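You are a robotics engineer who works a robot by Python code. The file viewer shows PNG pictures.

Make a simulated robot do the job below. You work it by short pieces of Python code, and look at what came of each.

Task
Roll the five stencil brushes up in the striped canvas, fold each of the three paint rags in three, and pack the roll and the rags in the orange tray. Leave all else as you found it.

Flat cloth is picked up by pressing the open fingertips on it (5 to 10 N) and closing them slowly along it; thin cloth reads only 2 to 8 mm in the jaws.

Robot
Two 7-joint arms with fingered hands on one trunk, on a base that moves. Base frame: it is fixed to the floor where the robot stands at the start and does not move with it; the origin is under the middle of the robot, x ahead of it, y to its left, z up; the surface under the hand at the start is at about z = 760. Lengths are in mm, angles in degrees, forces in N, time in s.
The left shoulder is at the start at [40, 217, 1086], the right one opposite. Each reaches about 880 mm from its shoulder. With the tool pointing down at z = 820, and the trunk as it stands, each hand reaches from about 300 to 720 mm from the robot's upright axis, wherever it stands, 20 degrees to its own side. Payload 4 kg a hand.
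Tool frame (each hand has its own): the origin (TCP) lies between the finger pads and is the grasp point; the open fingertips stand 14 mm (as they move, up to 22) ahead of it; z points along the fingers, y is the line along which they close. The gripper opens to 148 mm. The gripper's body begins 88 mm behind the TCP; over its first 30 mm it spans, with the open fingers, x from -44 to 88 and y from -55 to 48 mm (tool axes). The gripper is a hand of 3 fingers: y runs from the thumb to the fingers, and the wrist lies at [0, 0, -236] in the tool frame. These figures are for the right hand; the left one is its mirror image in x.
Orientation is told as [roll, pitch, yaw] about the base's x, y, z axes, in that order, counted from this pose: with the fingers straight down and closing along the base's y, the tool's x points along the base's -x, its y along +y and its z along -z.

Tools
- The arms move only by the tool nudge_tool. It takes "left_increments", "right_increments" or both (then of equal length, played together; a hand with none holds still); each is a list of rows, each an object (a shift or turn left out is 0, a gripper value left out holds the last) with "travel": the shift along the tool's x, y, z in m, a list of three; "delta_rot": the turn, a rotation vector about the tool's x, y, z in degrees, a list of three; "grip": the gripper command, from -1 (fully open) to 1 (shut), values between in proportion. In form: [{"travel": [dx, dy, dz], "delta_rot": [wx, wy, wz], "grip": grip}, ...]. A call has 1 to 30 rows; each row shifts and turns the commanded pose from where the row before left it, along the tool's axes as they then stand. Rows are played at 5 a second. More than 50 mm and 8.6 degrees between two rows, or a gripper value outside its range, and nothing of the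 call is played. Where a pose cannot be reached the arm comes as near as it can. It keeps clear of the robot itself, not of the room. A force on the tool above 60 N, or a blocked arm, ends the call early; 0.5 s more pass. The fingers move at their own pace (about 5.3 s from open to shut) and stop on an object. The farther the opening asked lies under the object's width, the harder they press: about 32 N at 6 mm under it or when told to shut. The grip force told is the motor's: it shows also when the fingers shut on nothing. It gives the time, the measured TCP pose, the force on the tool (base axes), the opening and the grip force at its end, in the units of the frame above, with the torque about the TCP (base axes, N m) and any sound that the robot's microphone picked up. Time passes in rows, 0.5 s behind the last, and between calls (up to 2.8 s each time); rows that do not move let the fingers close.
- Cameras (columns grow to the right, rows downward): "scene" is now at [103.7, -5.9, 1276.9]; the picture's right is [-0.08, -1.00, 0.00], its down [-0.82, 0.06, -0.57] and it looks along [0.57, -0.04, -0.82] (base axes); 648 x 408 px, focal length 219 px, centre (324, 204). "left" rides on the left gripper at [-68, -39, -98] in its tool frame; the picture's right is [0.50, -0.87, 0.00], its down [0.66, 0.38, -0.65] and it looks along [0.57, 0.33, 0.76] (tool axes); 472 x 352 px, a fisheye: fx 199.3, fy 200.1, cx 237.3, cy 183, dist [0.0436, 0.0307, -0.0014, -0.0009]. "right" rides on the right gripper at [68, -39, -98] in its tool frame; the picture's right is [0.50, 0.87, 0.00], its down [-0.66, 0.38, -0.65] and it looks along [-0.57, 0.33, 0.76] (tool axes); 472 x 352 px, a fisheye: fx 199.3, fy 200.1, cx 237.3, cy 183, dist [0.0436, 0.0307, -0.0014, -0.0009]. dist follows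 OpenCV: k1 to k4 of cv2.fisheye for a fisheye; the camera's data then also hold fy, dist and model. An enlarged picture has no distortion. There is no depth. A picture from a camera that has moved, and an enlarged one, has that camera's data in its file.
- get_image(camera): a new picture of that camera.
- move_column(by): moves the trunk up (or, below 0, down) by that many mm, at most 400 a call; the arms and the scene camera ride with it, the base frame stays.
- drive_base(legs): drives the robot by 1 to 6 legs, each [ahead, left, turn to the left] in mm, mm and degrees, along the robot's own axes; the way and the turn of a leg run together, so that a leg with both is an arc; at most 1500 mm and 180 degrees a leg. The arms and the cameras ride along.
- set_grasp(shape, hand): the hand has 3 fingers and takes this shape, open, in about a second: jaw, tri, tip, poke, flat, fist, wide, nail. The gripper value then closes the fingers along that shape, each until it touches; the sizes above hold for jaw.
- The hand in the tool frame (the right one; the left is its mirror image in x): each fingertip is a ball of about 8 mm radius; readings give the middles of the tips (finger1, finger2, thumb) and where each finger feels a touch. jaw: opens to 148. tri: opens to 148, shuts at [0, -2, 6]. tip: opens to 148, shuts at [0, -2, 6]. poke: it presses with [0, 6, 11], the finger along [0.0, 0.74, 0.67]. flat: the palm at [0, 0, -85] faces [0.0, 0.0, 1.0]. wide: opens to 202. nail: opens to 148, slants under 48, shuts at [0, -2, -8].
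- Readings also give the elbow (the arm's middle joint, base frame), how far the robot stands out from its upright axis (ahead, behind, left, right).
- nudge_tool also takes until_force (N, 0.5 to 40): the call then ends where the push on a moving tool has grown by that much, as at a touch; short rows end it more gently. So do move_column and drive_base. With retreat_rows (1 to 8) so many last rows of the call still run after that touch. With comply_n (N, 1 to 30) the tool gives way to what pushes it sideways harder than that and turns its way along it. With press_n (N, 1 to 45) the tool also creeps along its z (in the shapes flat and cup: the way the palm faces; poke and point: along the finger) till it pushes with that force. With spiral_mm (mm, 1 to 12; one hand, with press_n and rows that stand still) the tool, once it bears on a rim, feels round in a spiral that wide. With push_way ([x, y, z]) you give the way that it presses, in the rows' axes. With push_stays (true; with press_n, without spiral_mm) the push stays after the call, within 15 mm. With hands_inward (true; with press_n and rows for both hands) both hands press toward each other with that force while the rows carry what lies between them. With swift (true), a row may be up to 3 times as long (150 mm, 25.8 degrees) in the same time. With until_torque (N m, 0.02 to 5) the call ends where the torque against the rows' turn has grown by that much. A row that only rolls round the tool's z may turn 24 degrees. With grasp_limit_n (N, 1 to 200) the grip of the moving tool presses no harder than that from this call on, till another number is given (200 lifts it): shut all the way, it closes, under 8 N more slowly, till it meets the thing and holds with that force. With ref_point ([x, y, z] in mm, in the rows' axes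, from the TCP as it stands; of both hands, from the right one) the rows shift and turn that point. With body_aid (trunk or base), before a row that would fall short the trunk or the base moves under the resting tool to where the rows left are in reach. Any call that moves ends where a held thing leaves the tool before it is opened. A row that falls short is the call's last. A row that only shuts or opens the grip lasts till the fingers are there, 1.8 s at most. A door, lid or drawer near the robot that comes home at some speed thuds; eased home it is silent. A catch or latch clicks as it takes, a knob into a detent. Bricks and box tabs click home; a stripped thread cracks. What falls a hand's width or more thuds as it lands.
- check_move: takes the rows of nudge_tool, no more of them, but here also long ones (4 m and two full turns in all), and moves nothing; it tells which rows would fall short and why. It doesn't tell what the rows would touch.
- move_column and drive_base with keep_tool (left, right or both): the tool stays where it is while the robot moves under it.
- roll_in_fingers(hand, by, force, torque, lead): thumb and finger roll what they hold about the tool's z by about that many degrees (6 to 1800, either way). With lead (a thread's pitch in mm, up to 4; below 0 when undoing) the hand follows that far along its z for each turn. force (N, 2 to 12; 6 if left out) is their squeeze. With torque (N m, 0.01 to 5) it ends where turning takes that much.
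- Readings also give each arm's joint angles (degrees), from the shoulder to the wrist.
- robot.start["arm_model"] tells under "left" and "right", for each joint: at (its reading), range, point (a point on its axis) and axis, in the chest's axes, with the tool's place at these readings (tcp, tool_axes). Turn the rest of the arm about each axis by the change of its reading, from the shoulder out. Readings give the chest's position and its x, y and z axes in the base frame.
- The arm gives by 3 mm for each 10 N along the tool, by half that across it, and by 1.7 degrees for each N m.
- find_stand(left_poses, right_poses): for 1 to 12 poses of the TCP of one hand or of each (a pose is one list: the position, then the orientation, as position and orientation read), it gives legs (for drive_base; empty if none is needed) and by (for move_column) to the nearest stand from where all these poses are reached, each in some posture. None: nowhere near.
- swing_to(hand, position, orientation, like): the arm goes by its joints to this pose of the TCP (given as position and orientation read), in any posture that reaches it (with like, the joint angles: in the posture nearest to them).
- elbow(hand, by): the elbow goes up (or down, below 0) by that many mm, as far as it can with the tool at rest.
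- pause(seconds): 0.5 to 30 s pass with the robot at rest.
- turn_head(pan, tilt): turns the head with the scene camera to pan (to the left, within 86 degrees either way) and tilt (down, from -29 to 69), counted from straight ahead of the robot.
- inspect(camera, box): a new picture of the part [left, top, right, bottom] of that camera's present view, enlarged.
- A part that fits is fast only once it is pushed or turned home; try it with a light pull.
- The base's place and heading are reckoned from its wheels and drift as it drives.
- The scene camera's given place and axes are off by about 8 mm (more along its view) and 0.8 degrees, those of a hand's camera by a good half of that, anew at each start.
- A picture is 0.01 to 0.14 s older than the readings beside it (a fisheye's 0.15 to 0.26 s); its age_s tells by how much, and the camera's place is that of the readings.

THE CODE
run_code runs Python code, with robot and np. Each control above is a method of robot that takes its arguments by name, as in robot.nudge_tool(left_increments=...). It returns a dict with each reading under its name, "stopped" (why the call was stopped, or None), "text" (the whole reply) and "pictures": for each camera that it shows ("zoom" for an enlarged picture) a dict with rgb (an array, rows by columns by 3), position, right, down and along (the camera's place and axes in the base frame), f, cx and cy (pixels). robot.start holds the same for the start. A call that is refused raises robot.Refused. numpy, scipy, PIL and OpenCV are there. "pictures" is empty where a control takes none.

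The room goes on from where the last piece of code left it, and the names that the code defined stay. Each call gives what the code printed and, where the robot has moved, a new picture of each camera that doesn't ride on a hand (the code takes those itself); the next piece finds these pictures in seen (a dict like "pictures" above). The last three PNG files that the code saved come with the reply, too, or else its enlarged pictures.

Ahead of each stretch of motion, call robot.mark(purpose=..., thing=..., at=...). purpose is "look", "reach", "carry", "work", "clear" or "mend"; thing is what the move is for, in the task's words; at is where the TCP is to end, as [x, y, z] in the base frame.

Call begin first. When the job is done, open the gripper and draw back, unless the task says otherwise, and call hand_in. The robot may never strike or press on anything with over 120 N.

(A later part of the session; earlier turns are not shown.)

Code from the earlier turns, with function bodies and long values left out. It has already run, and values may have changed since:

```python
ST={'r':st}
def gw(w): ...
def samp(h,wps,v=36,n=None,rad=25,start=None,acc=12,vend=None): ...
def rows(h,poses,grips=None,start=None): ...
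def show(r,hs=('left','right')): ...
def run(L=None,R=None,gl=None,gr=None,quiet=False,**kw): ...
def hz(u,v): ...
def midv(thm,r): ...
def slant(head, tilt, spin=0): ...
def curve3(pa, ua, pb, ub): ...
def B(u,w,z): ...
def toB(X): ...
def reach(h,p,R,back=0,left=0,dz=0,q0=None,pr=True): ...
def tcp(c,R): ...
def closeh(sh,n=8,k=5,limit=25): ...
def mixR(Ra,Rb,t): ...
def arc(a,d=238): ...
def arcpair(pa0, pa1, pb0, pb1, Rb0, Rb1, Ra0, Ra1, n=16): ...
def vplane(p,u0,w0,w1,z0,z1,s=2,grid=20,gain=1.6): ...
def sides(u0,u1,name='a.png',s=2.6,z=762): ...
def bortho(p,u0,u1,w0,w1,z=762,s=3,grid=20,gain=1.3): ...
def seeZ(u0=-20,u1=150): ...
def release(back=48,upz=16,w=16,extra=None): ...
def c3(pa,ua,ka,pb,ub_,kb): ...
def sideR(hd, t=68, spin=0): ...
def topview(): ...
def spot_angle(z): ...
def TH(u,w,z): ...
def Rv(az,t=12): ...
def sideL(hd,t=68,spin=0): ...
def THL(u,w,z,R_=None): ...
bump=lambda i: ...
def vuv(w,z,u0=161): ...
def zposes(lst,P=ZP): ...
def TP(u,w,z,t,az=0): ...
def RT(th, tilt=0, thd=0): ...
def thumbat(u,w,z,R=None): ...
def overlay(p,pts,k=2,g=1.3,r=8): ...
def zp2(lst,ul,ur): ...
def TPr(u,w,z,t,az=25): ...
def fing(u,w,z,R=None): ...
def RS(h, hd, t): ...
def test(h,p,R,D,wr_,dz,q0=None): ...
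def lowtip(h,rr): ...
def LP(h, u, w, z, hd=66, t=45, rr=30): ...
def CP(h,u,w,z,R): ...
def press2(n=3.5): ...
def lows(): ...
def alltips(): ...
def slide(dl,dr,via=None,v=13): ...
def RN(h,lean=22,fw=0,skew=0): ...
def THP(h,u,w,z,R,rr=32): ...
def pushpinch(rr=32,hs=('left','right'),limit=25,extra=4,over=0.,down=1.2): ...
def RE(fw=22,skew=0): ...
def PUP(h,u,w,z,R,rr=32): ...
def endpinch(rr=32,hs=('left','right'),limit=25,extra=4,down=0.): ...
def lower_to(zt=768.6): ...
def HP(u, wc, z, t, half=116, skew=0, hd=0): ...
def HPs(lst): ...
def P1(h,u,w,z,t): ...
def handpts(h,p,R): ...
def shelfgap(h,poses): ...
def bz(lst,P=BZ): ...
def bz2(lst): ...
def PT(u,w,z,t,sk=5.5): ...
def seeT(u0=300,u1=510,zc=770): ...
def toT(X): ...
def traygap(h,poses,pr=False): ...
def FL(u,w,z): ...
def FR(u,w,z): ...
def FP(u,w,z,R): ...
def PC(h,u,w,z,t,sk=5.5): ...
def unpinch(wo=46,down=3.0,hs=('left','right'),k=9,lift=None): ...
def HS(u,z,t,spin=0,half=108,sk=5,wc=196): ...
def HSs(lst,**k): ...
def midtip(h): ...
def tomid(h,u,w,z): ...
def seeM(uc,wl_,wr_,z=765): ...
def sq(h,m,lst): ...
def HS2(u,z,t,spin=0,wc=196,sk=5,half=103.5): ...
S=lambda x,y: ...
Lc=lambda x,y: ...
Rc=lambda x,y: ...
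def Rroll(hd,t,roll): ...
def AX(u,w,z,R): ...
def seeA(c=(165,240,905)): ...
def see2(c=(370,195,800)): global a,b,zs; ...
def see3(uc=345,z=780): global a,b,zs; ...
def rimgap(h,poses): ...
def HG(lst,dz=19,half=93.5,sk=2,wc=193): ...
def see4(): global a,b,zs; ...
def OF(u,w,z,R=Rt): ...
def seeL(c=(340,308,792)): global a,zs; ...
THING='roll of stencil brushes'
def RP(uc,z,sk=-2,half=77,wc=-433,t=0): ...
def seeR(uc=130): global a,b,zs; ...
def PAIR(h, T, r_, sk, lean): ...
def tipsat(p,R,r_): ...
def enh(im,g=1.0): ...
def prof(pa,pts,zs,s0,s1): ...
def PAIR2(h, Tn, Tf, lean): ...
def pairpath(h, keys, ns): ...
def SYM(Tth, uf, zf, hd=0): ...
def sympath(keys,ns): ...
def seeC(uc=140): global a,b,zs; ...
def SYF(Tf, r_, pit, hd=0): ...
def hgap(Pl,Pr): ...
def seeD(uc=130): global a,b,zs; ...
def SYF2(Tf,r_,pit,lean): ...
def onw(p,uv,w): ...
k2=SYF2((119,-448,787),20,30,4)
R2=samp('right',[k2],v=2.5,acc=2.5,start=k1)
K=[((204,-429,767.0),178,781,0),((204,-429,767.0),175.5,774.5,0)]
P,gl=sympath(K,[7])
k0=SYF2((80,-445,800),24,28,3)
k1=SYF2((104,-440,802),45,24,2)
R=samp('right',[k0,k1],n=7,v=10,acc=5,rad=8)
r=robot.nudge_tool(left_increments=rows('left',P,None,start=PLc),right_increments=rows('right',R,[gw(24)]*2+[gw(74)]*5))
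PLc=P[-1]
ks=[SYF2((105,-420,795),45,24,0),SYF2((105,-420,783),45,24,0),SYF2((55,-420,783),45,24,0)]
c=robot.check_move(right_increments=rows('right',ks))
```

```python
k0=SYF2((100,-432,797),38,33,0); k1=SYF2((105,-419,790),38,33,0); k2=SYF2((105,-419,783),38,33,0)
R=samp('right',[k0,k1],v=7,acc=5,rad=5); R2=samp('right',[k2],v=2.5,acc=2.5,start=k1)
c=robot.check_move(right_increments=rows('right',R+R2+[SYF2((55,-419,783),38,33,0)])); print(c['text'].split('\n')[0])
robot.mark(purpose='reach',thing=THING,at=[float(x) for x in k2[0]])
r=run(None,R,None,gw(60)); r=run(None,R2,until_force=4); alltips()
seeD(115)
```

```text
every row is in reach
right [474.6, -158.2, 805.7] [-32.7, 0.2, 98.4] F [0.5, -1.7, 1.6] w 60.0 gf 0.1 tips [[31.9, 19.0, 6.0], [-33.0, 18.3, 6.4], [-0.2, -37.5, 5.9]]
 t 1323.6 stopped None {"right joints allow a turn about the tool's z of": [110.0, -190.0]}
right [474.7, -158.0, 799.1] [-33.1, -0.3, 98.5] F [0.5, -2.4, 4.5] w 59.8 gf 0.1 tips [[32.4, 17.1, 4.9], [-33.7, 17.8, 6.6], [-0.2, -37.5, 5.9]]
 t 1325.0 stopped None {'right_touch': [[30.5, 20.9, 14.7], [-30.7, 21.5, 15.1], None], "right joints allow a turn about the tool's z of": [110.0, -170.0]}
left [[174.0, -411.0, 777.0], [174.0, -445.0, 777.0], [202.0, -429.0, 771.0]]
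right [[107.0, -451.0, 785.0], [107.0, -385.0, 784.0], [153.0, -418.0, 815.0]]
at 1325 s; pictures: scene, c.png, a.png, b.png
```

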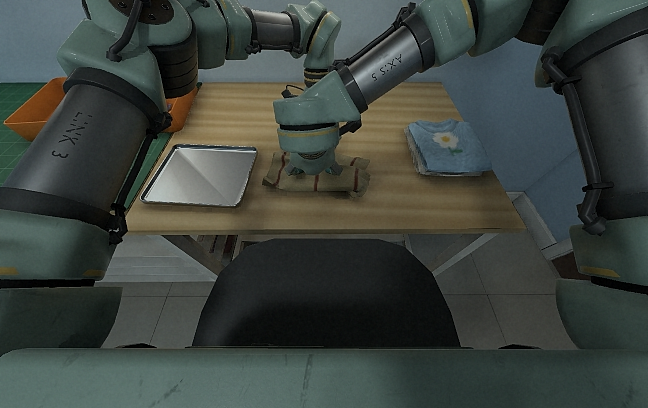

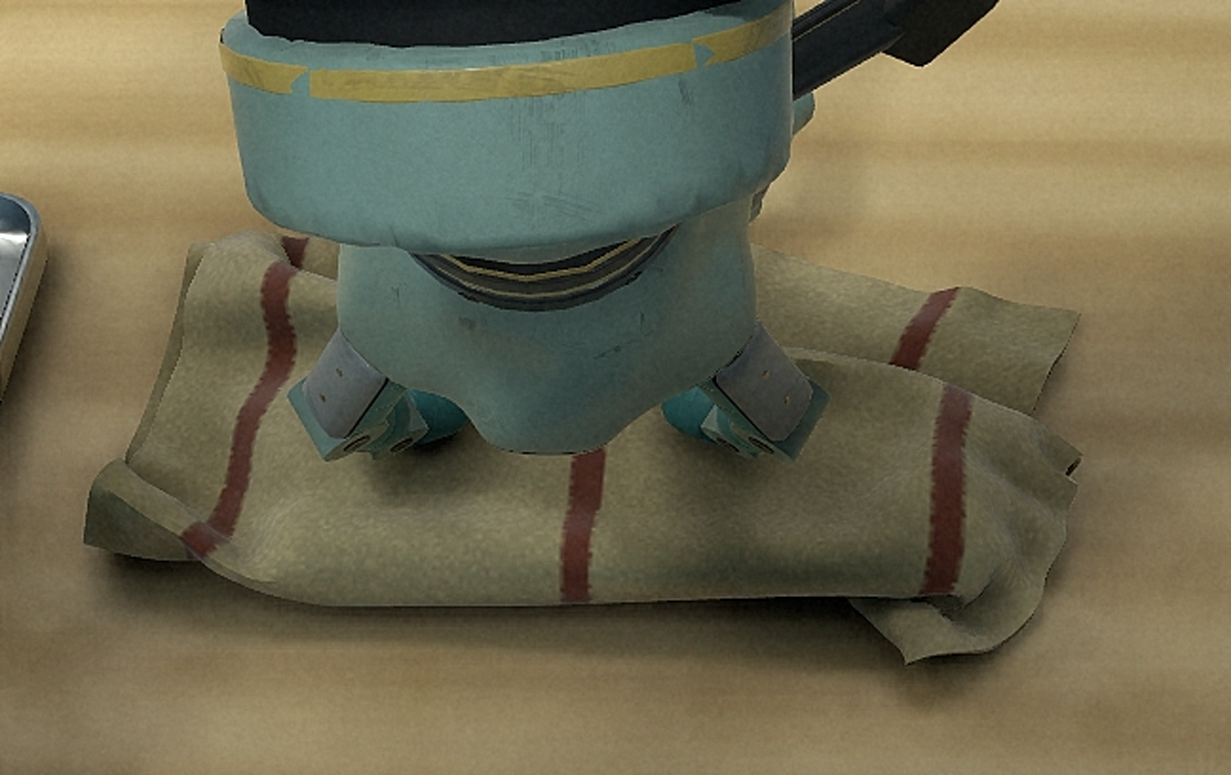

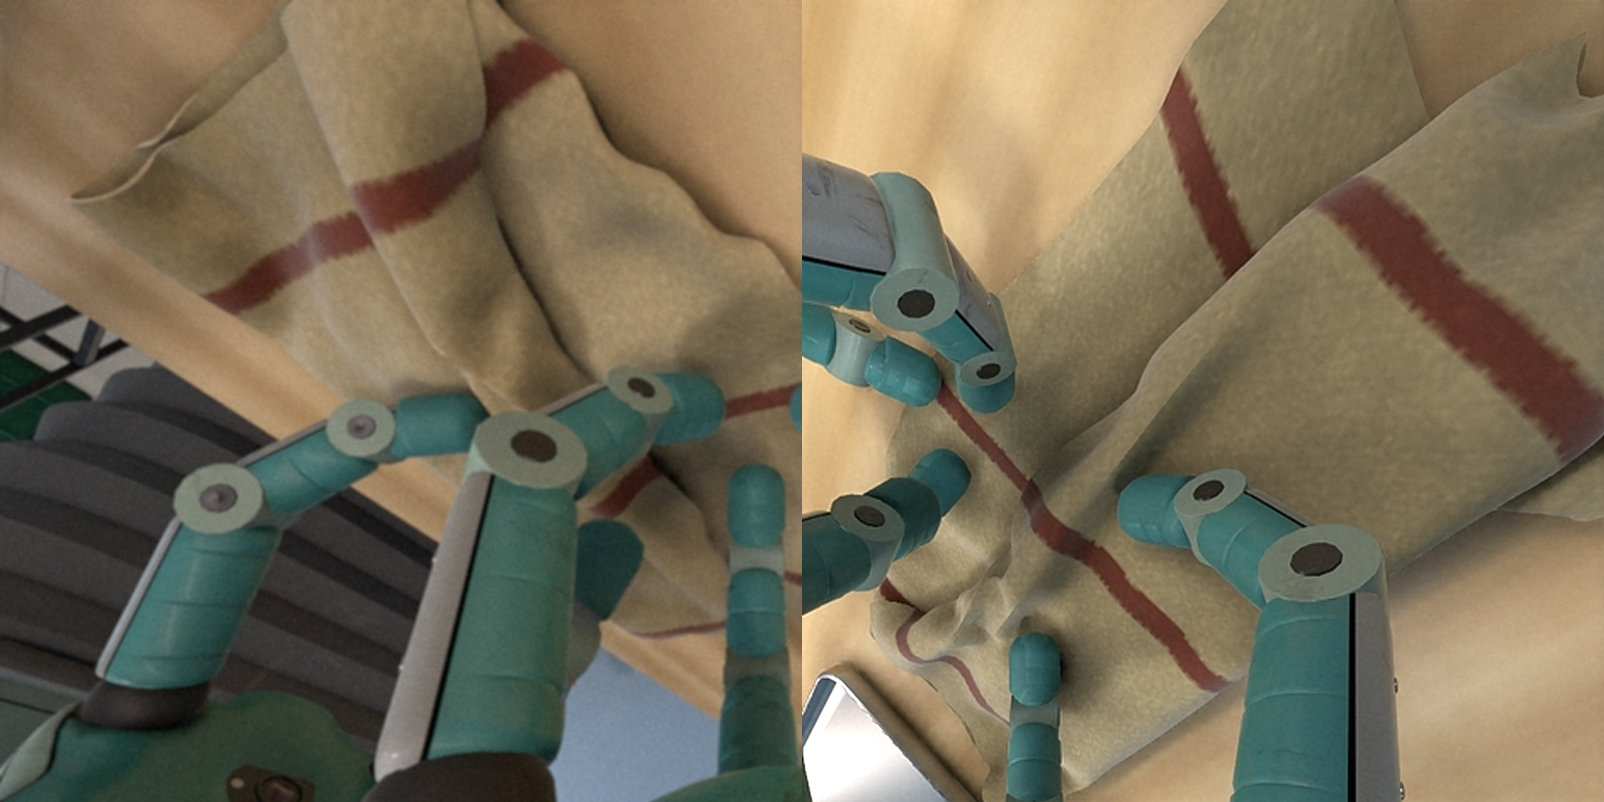

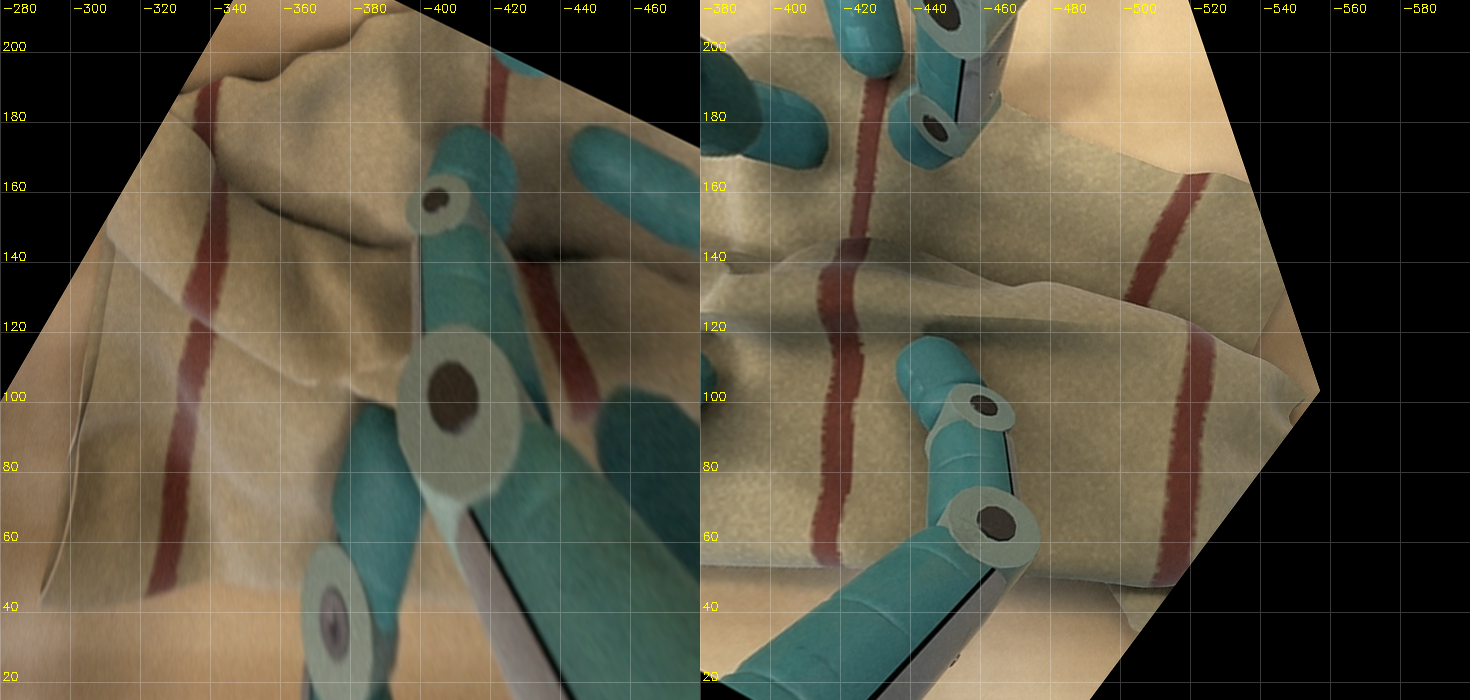

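```python
K=[((204,-429,767.0),175.5,774.5,0),((254,-429,767.0),225,772.5,0)]
n=12
P,_=sympath(K,[n])
R=[SYF((105-30*(i+1)/n,-419,783-0.8*(i+1)/n),38,33,9*(i+1)/n) for i in range(n)]
c=robot.check_move(left_increments=rows('left',P,None,start=PLc),right_increments=rows('right',R,None,start=k2)); print(c['text'].split('\n')[0])
robot.mark(purpose='work',thing=THING,at=[float(x) for x in P[-1][0]])
r=robot.nudge_tool(left_increments=rows('left',P,None,start=PLc),right_increments=rows('right',R,None,start=k2),until_force=12); ST['r']=r; show(r); alltips()
PLc=P[-1]; PRc=R[-1]
seeD(150)
```

```text
every row is in reach
left [589.6, -151.8, 779.5] [10.4, 0.4, 98.0] F [-2.5, -2.5, 4.8] w 24.4 gf 0.1 tips [[-17.2, 10.3, 6.0], [16.8, 9.6, 6.2], [-0.7, -19.8, 4.9]]
right [444.8, -160.6, 798.8] [-33.1, -0.2, 107.4] F [1.1, -2.2, 5.2] w 60.0 gf 0.1 tips [[32.9, 18.8, 6.3], [-33.7, 17.8, 6.6], [-0.2, -37.5, 5.9]]
 t 1328.1 stopped None {"left joints allow a turn about the tool's z of": [170.0, -170.0], "right joints allow a turn about the tool's z of": [110.0, -150.0]}
left [[222.0, -412.0, 775.0], [222.0, -446.0, 775.0], [251.0, -429.0, 771.0]]
right [[81.0, -451.0, 783.0], [72.0, -385.0, 784.0], [122.0, -411.0, 814.0]]
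at 1329 s; pictures: scene, c.png, a.png, b.png
```

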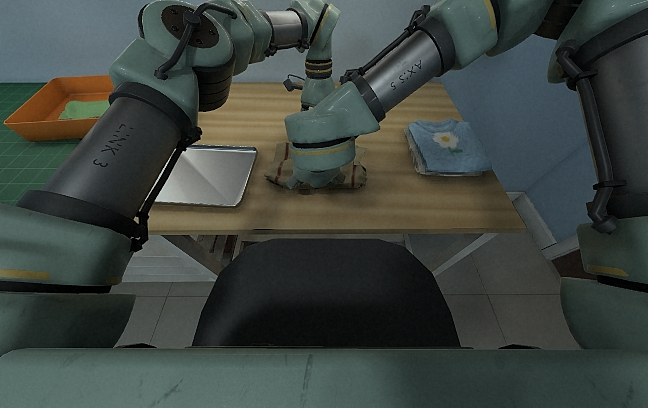

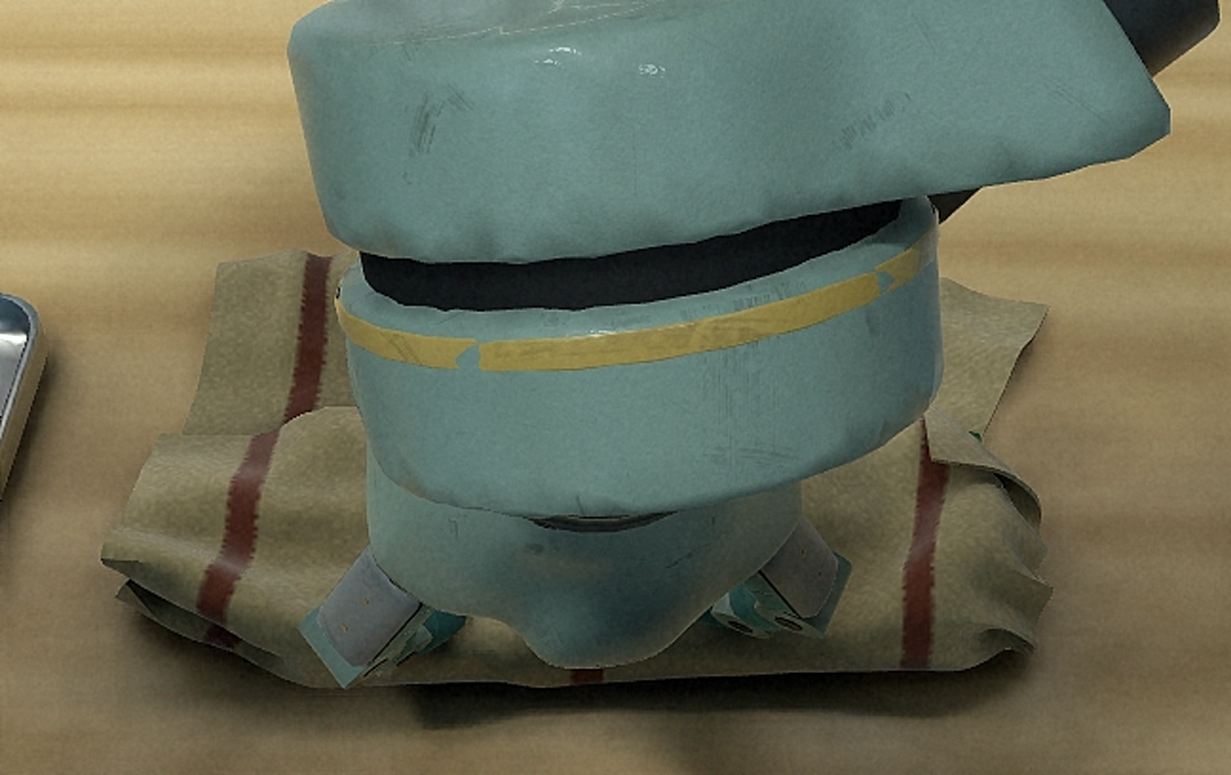

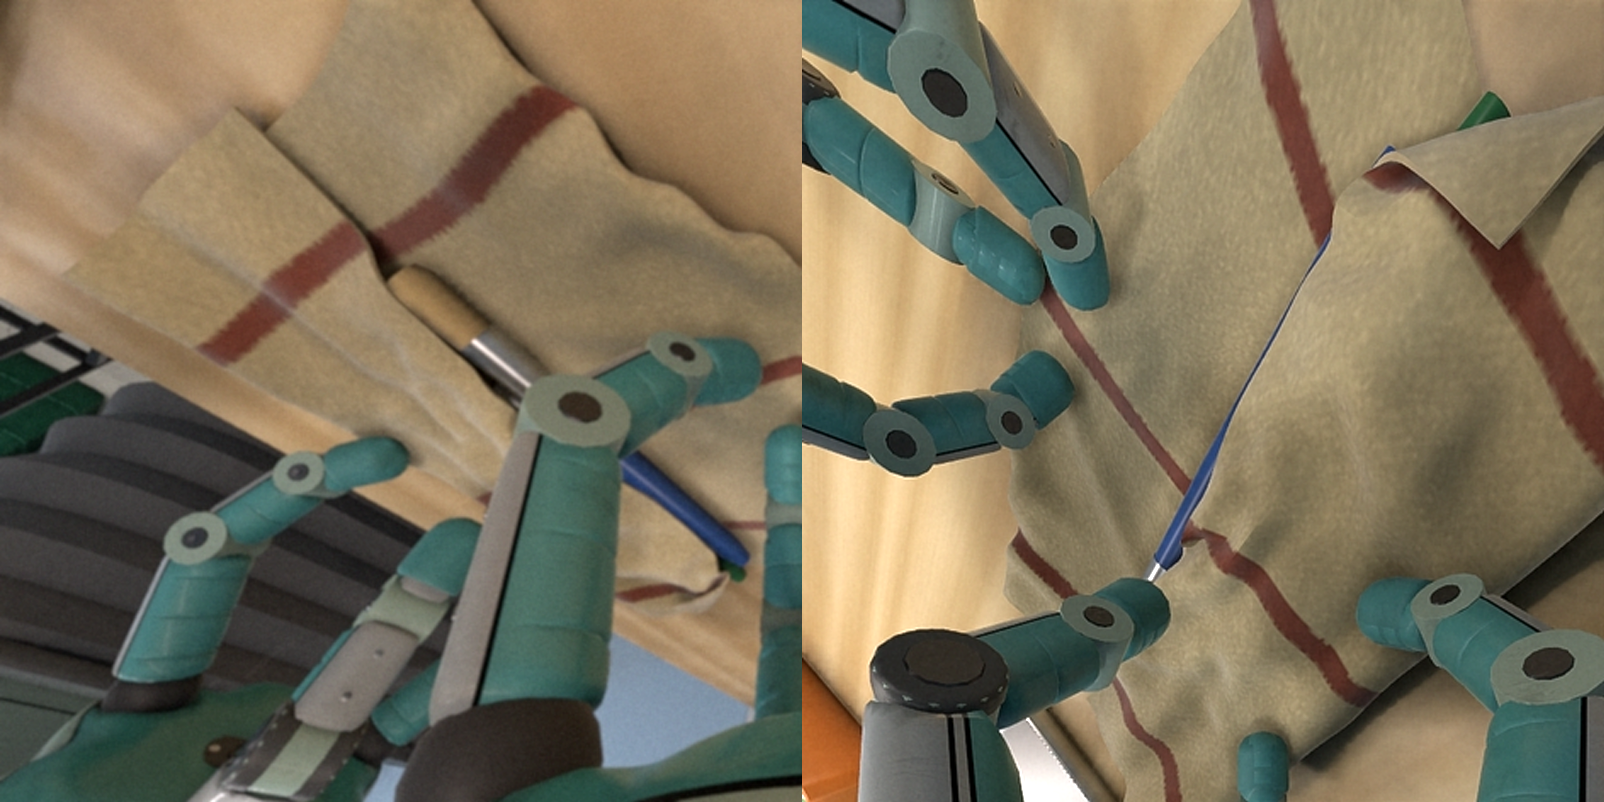

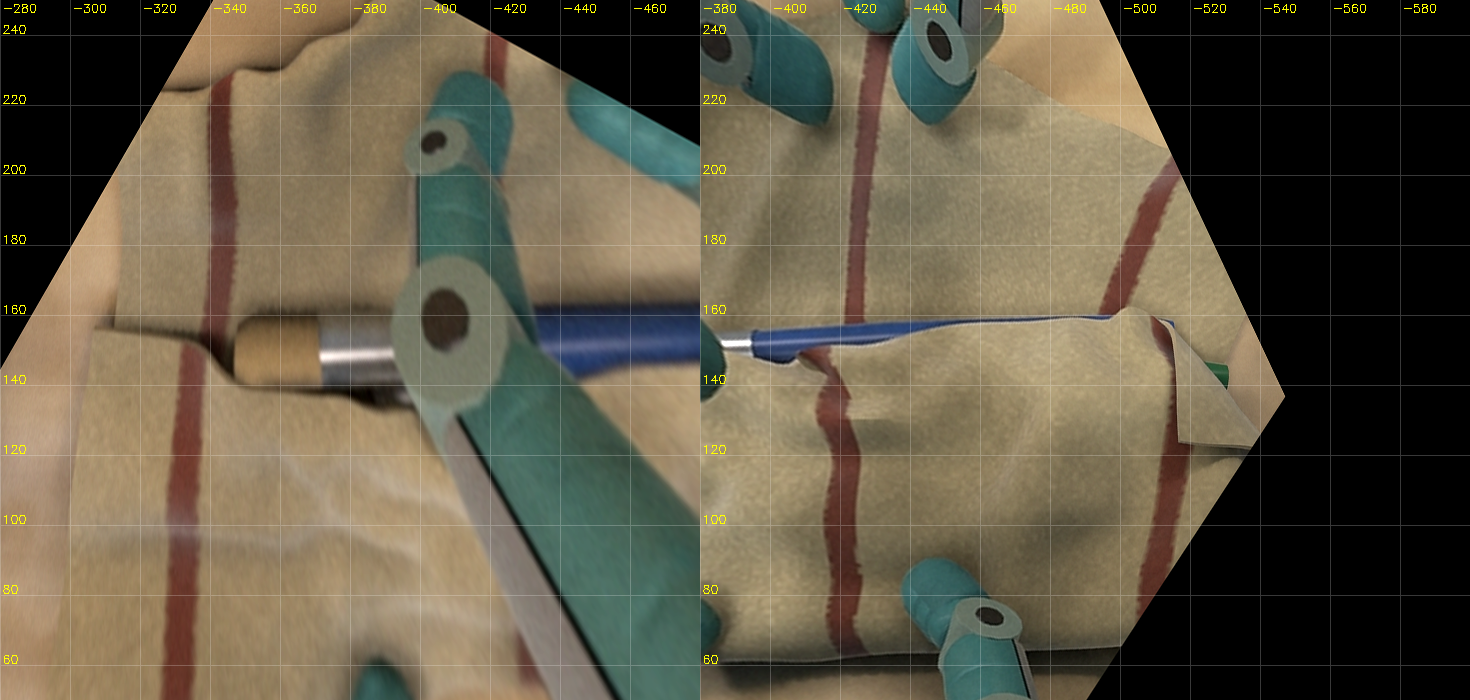

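```python
q0=SYF((70,-422,791),38,36,7); q1=SYF((53,-430,787),38,41,3); q2=SYF((53,-432,773),38,42,1)
R=samp('right',[q0,q1,q2],v=7,acc=4,rad=6,start=PRc)
K=[((254,-429,767.0),225,772.5,0),((254,-429,766.6),170,771.5,0)]
P,gl=sympath(K,[15]); n=len(P); print(len(R))
R+=[R[-1]]*(n-len(R))
c=robot.check_move(left_increments=rows('left',P,gl,start=PLc),right_increments=rows('right',R,None,start=PRc)); print(c['text'].split('\n')[0], hgap(P,R))
robot.mark(purpose='work',thing=THING,at=[float(x) for x in P[-1][0]])
r=robot.nudge_tool(left_increments=rows('left',P,gl,start=PLc),right_increments=rows('right',R,None,start=PRc),grasp_limit_n=25); ST['r']=r; show(r); alltips()
PLc=P[-1]; PRc=R[-1]
seeD(140)
```

```text
11
every row is in reach [84, 82, 81, 82, 83, 85, 87, 88, 87, 85, 83, 80, 77, 74, 71]
left [554.0, -156.7, 777.2] [2.2, 0.3, 98.1] F [1.7, -1.4, 3.9] w 98.0 gf 0.0 tips [[-49.7, 28.1, 6.2], [47.7, 27.2, 6.1], [-0.5, -59.7, 5.1]]
right [422.9, -178.2, 789.8] [-41.8, -0.1, 99.5] F [0.6, -2.2, 1.6] w 60.4 gf 0.1 tips [[32.7, 19.9, 6.4], [-32.4, 19.4, 5.8], [-0.2, -37.5, 5.9]]
 t 1332.5 stopped None {"left joints allow a turn about the tool's z of": [200.0, -140.0], "right joints allow a turn about the tool's z of": [80.0, -90.0]}
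left [[169.0, -379.0, 772.0], [169.0, -476.0, 772.0], [256.0, -429.0, 770.0]]
right [[54.0, -464.0, 772.0], [53.0, -399.0, 773.0], [96.0, -430.0, 810.0]]
at 1333 s; pictures: scene, c.png, a.png, b.png
```

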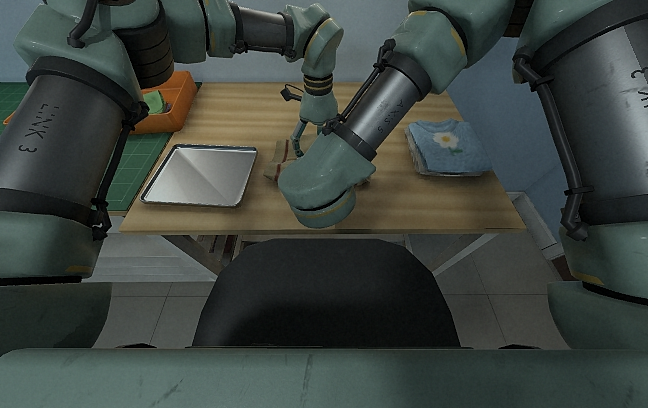

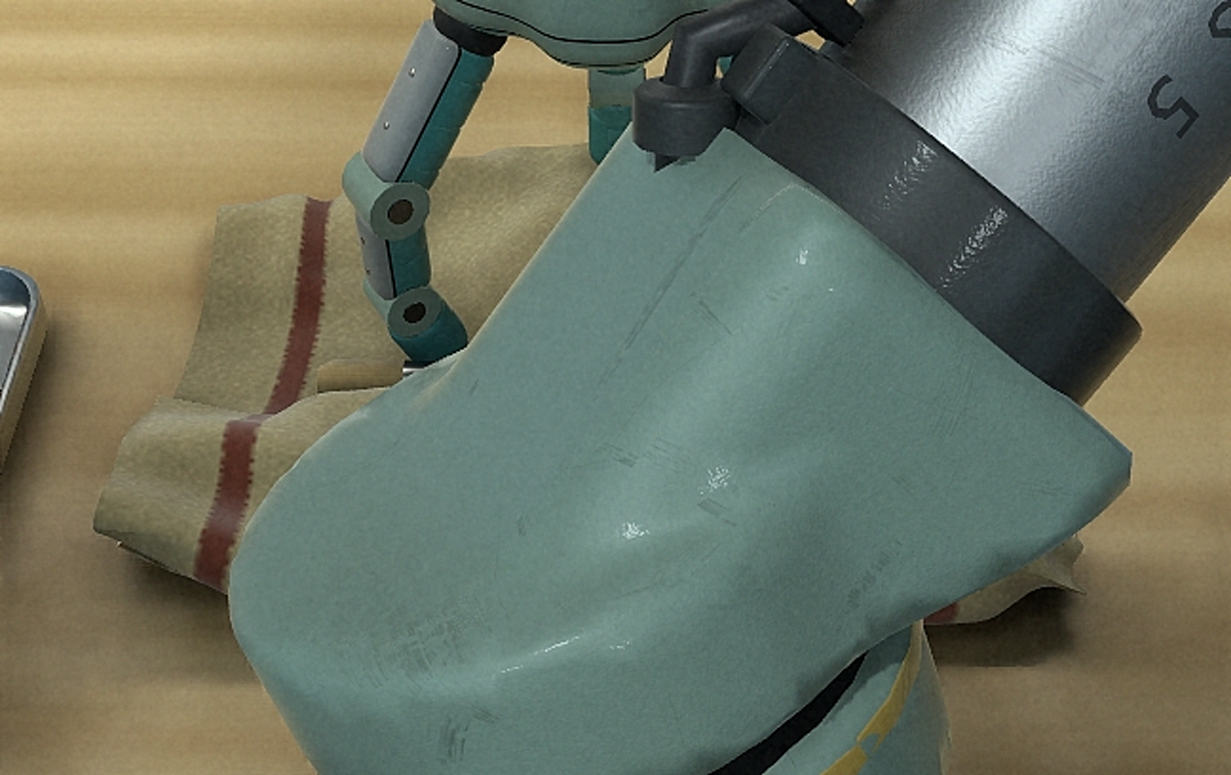

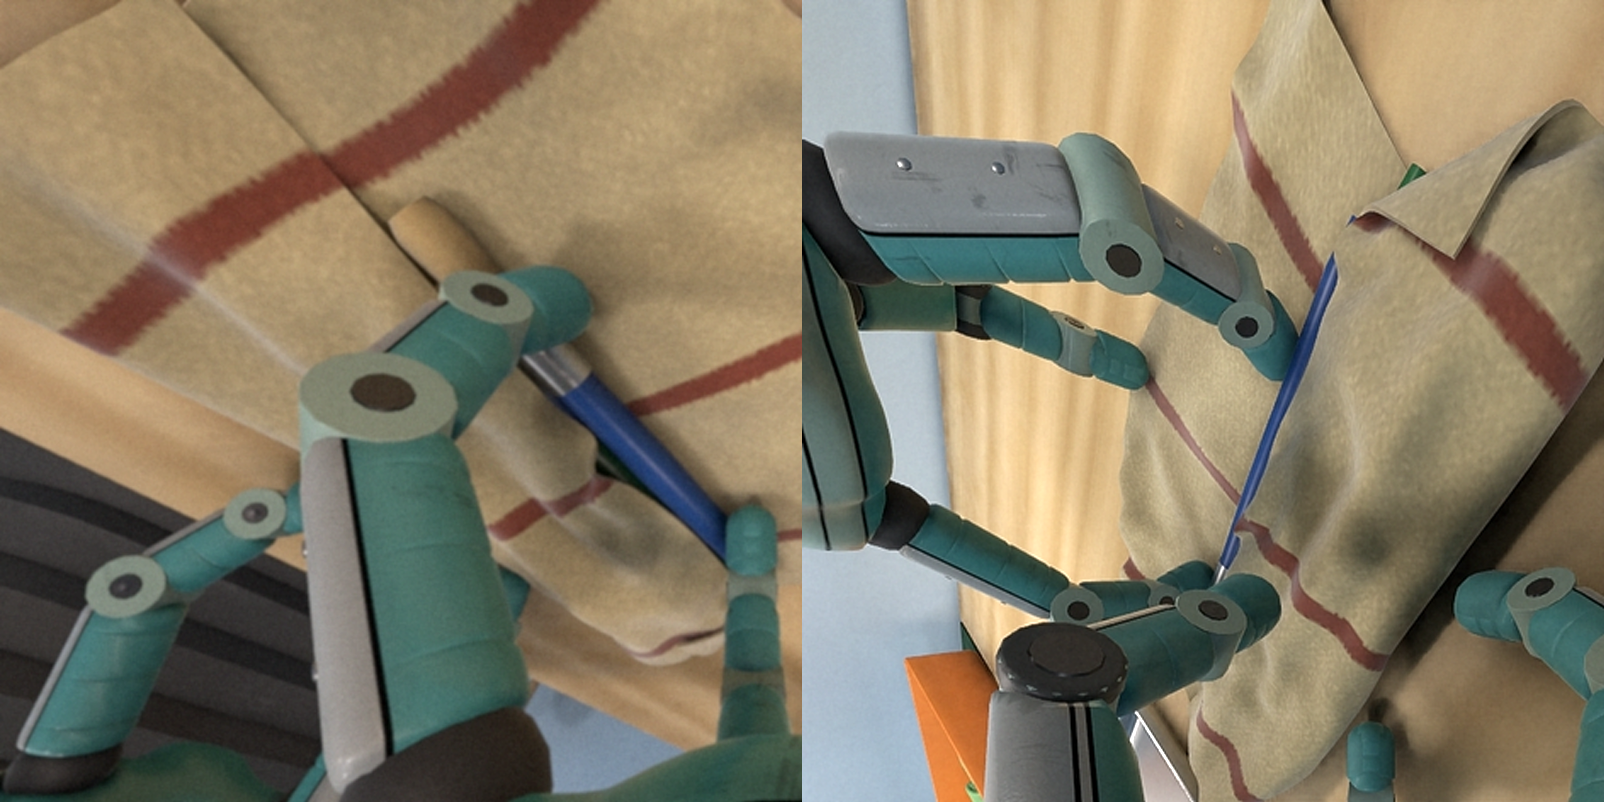

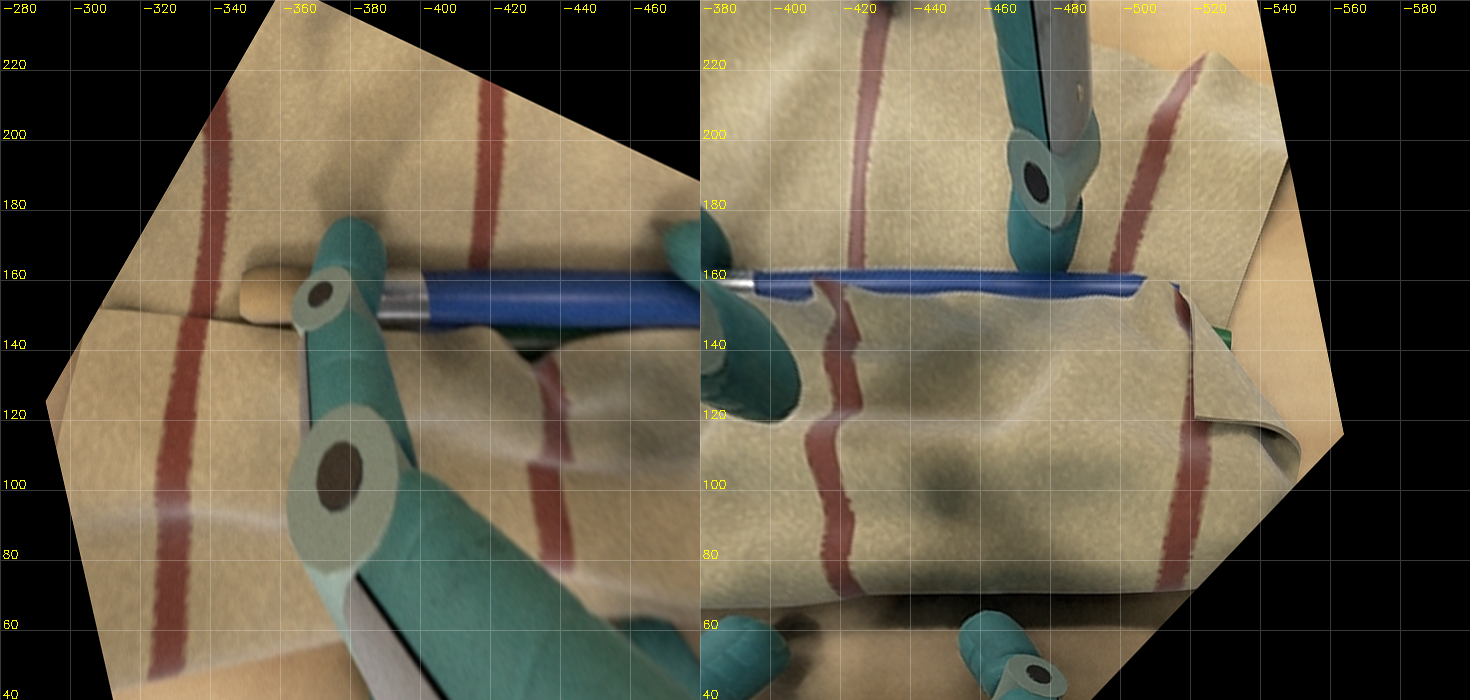

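```python
K=[((254,-429,766.6),170,771.5,0),((254,-429,766.2),134,771.3,0),((254,-429,766.2),134,771.3,0)]
P,gl=sympath(K,[10,1]); n=len(P)
q3=SYF((61,-432,772),38,42,1)
R=samp('right',[q3],n=4,start=PRc); R+=[R[-1]]*(n-len(R))
print(hgap(P,R))
robot.mark(purpose='work',thing=THING,at=[float(x) for x in P[-1][0]])
r=robot.nudge_tool(left_increments=rows('left',P,gl,start=PLc),right_increments=rows('right',R,None,start=PRc)); ST['r']=r; show(r); alltips()
PLc=P[-1]; PRc=R[-1]
seeD(130)
```

```text
[68, 62, 57, 53, 51, 48, 46, 43, 41, 38, 38]
left [529.9, -160.0, 776.7] [1.3, 0.3, 98.0] F [1.6, -0.8, 2.3] w 144.6 gf 0.0 tips [[-69.7, 39.5, 6.1], [68.8, 39.6, 6.4], [-0.1, -82.2, 6.7]]
right [431.2, -177.1, 788.8] [-41.8, -0.1, 99.5] F [0.5, -2.5, 1.9] w 60.4 gf 0.0 tips [[32.7, 19.9, 6.4], [-32.4, 19.4, 5.8], [-0.2, -37.5, 5.9]]
 t 1335.5 stopped None {"left joints allow a turn about the tool's z of": [210.0, -130.0], "right joints allow a turn about the tool's z of": [80.0, -90.0]}
left [[133.0, -359.0, 771.0], [132.0, -497.0, 772.0], [255.0, -429.0, 768.0]]
right [[62.0, -464.0, 771.0], [61.0, -399.0, 772.0], [104.0, -430.0, 809.0]]
at 1340 s; pictures: scene, c.png, a.png, b.png
```

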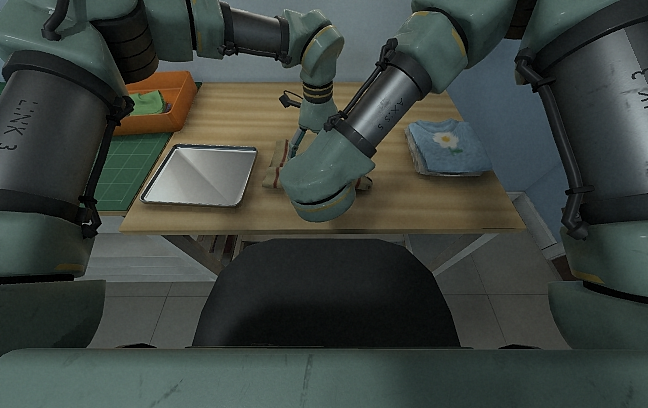

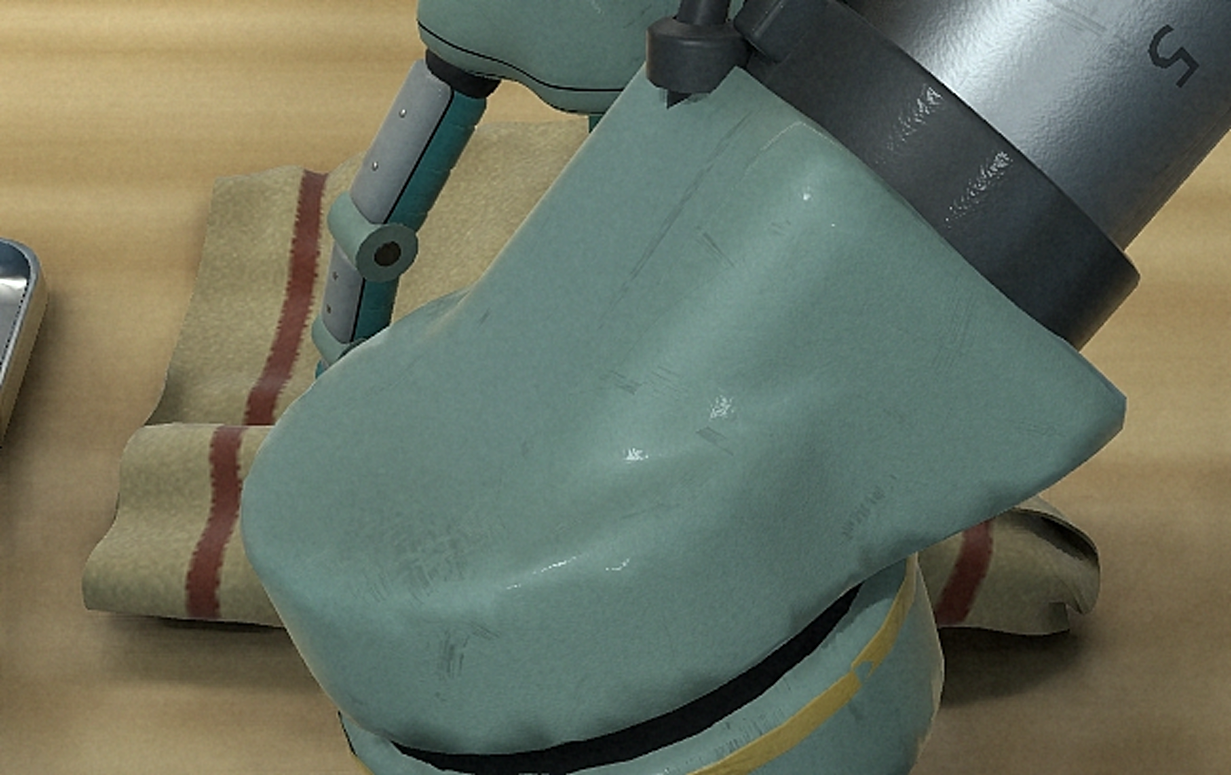

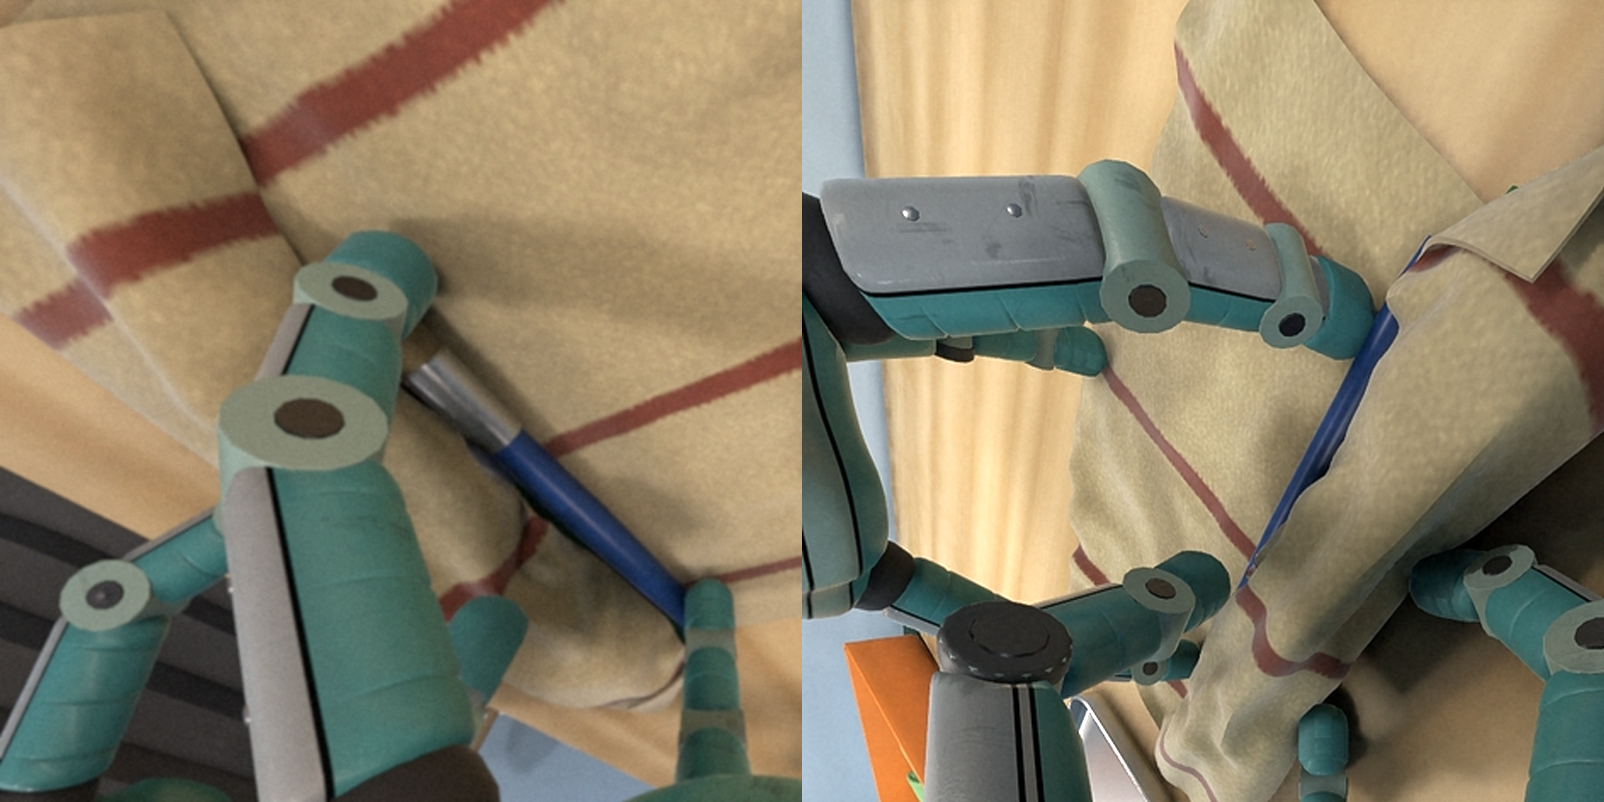

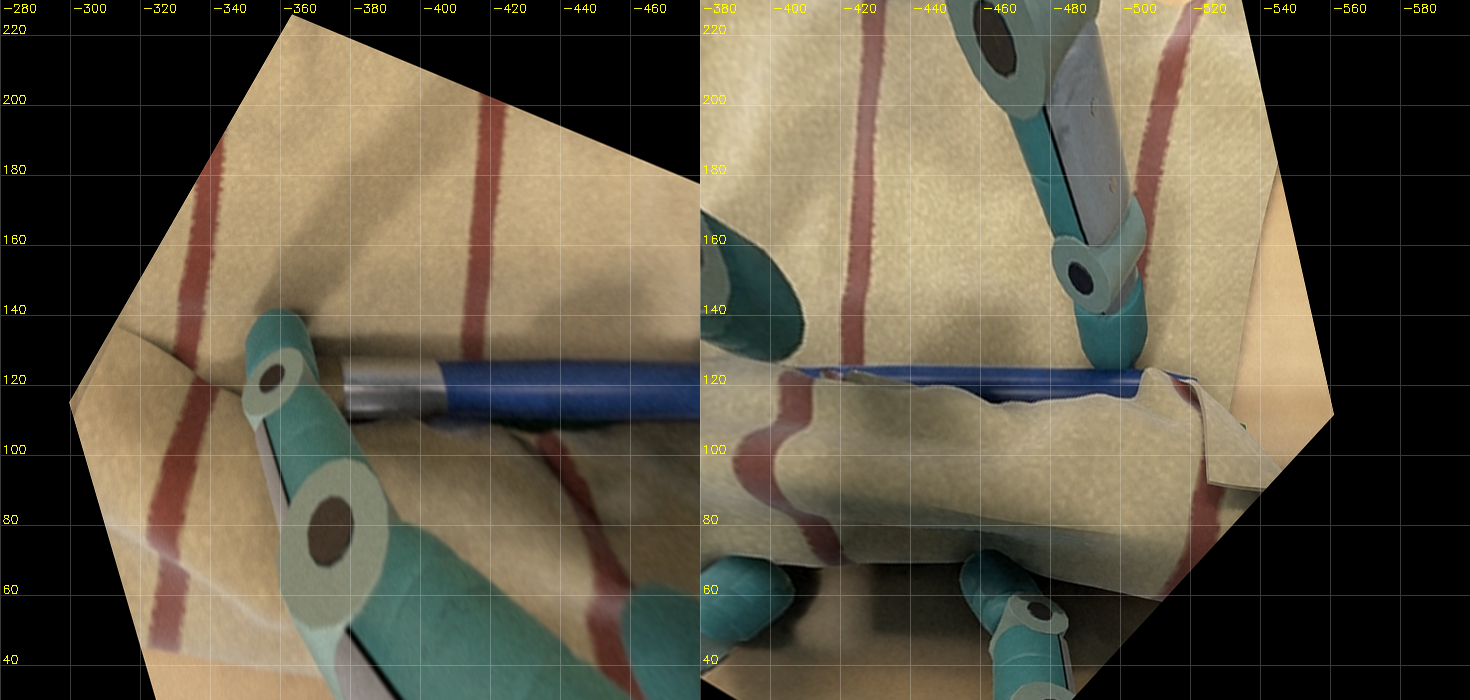

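```python
q4=SYF((71,-432,772),38,44,1)
R=samp('right',[q4],n=4,start=PRc)
robot.mark(purpose='work',thing=THING,at=[float(x) for x in q4[0]])
print(hgap([PLc]*4,R))
r=robot.nudge_tool(right_increments=rows('right',R,None,start=PRc),until_force=6); ST['r']=r; show(r); alltips()
seeD(130)
```

```text
[37, 35, 32, 32]
left [529.7, -160.1, 777.1] [1.2, 0.3, 98.0] F [0.6, -1.3, 2.9] w 144.6 gf 0.1 tips [[-70.2, 40.8, 5.1], [68.8, 39.6, 6.4], [-0.4, -80.4, 5.7]]
right [440.3, -176.1, 789.3] [-43.9, 0.0, 99.5] F [-0.4, -2.4, 2.6] w 60.4 gf 0.1 tips [[32.7, 19.9, 6.4], [-32.4, 19.4, 5.8], [-0.2, -37.5, 5.9]]
 t 1341.6 stopped None {"right joints allow a turn about the tool's z of": [80.0, -90.0]}
left [[132.0, -358.0, 772.0], [132.0, -497.0, 772.0], [253.0, -429.0, 770.0]]
right [[72.0, -464.0, 771.0], [71.0, -399.0, 772.0], [113.0, -431.0, 811.0]]
at 1342 s; pictures: scene, c.png, a.png, b.png
```

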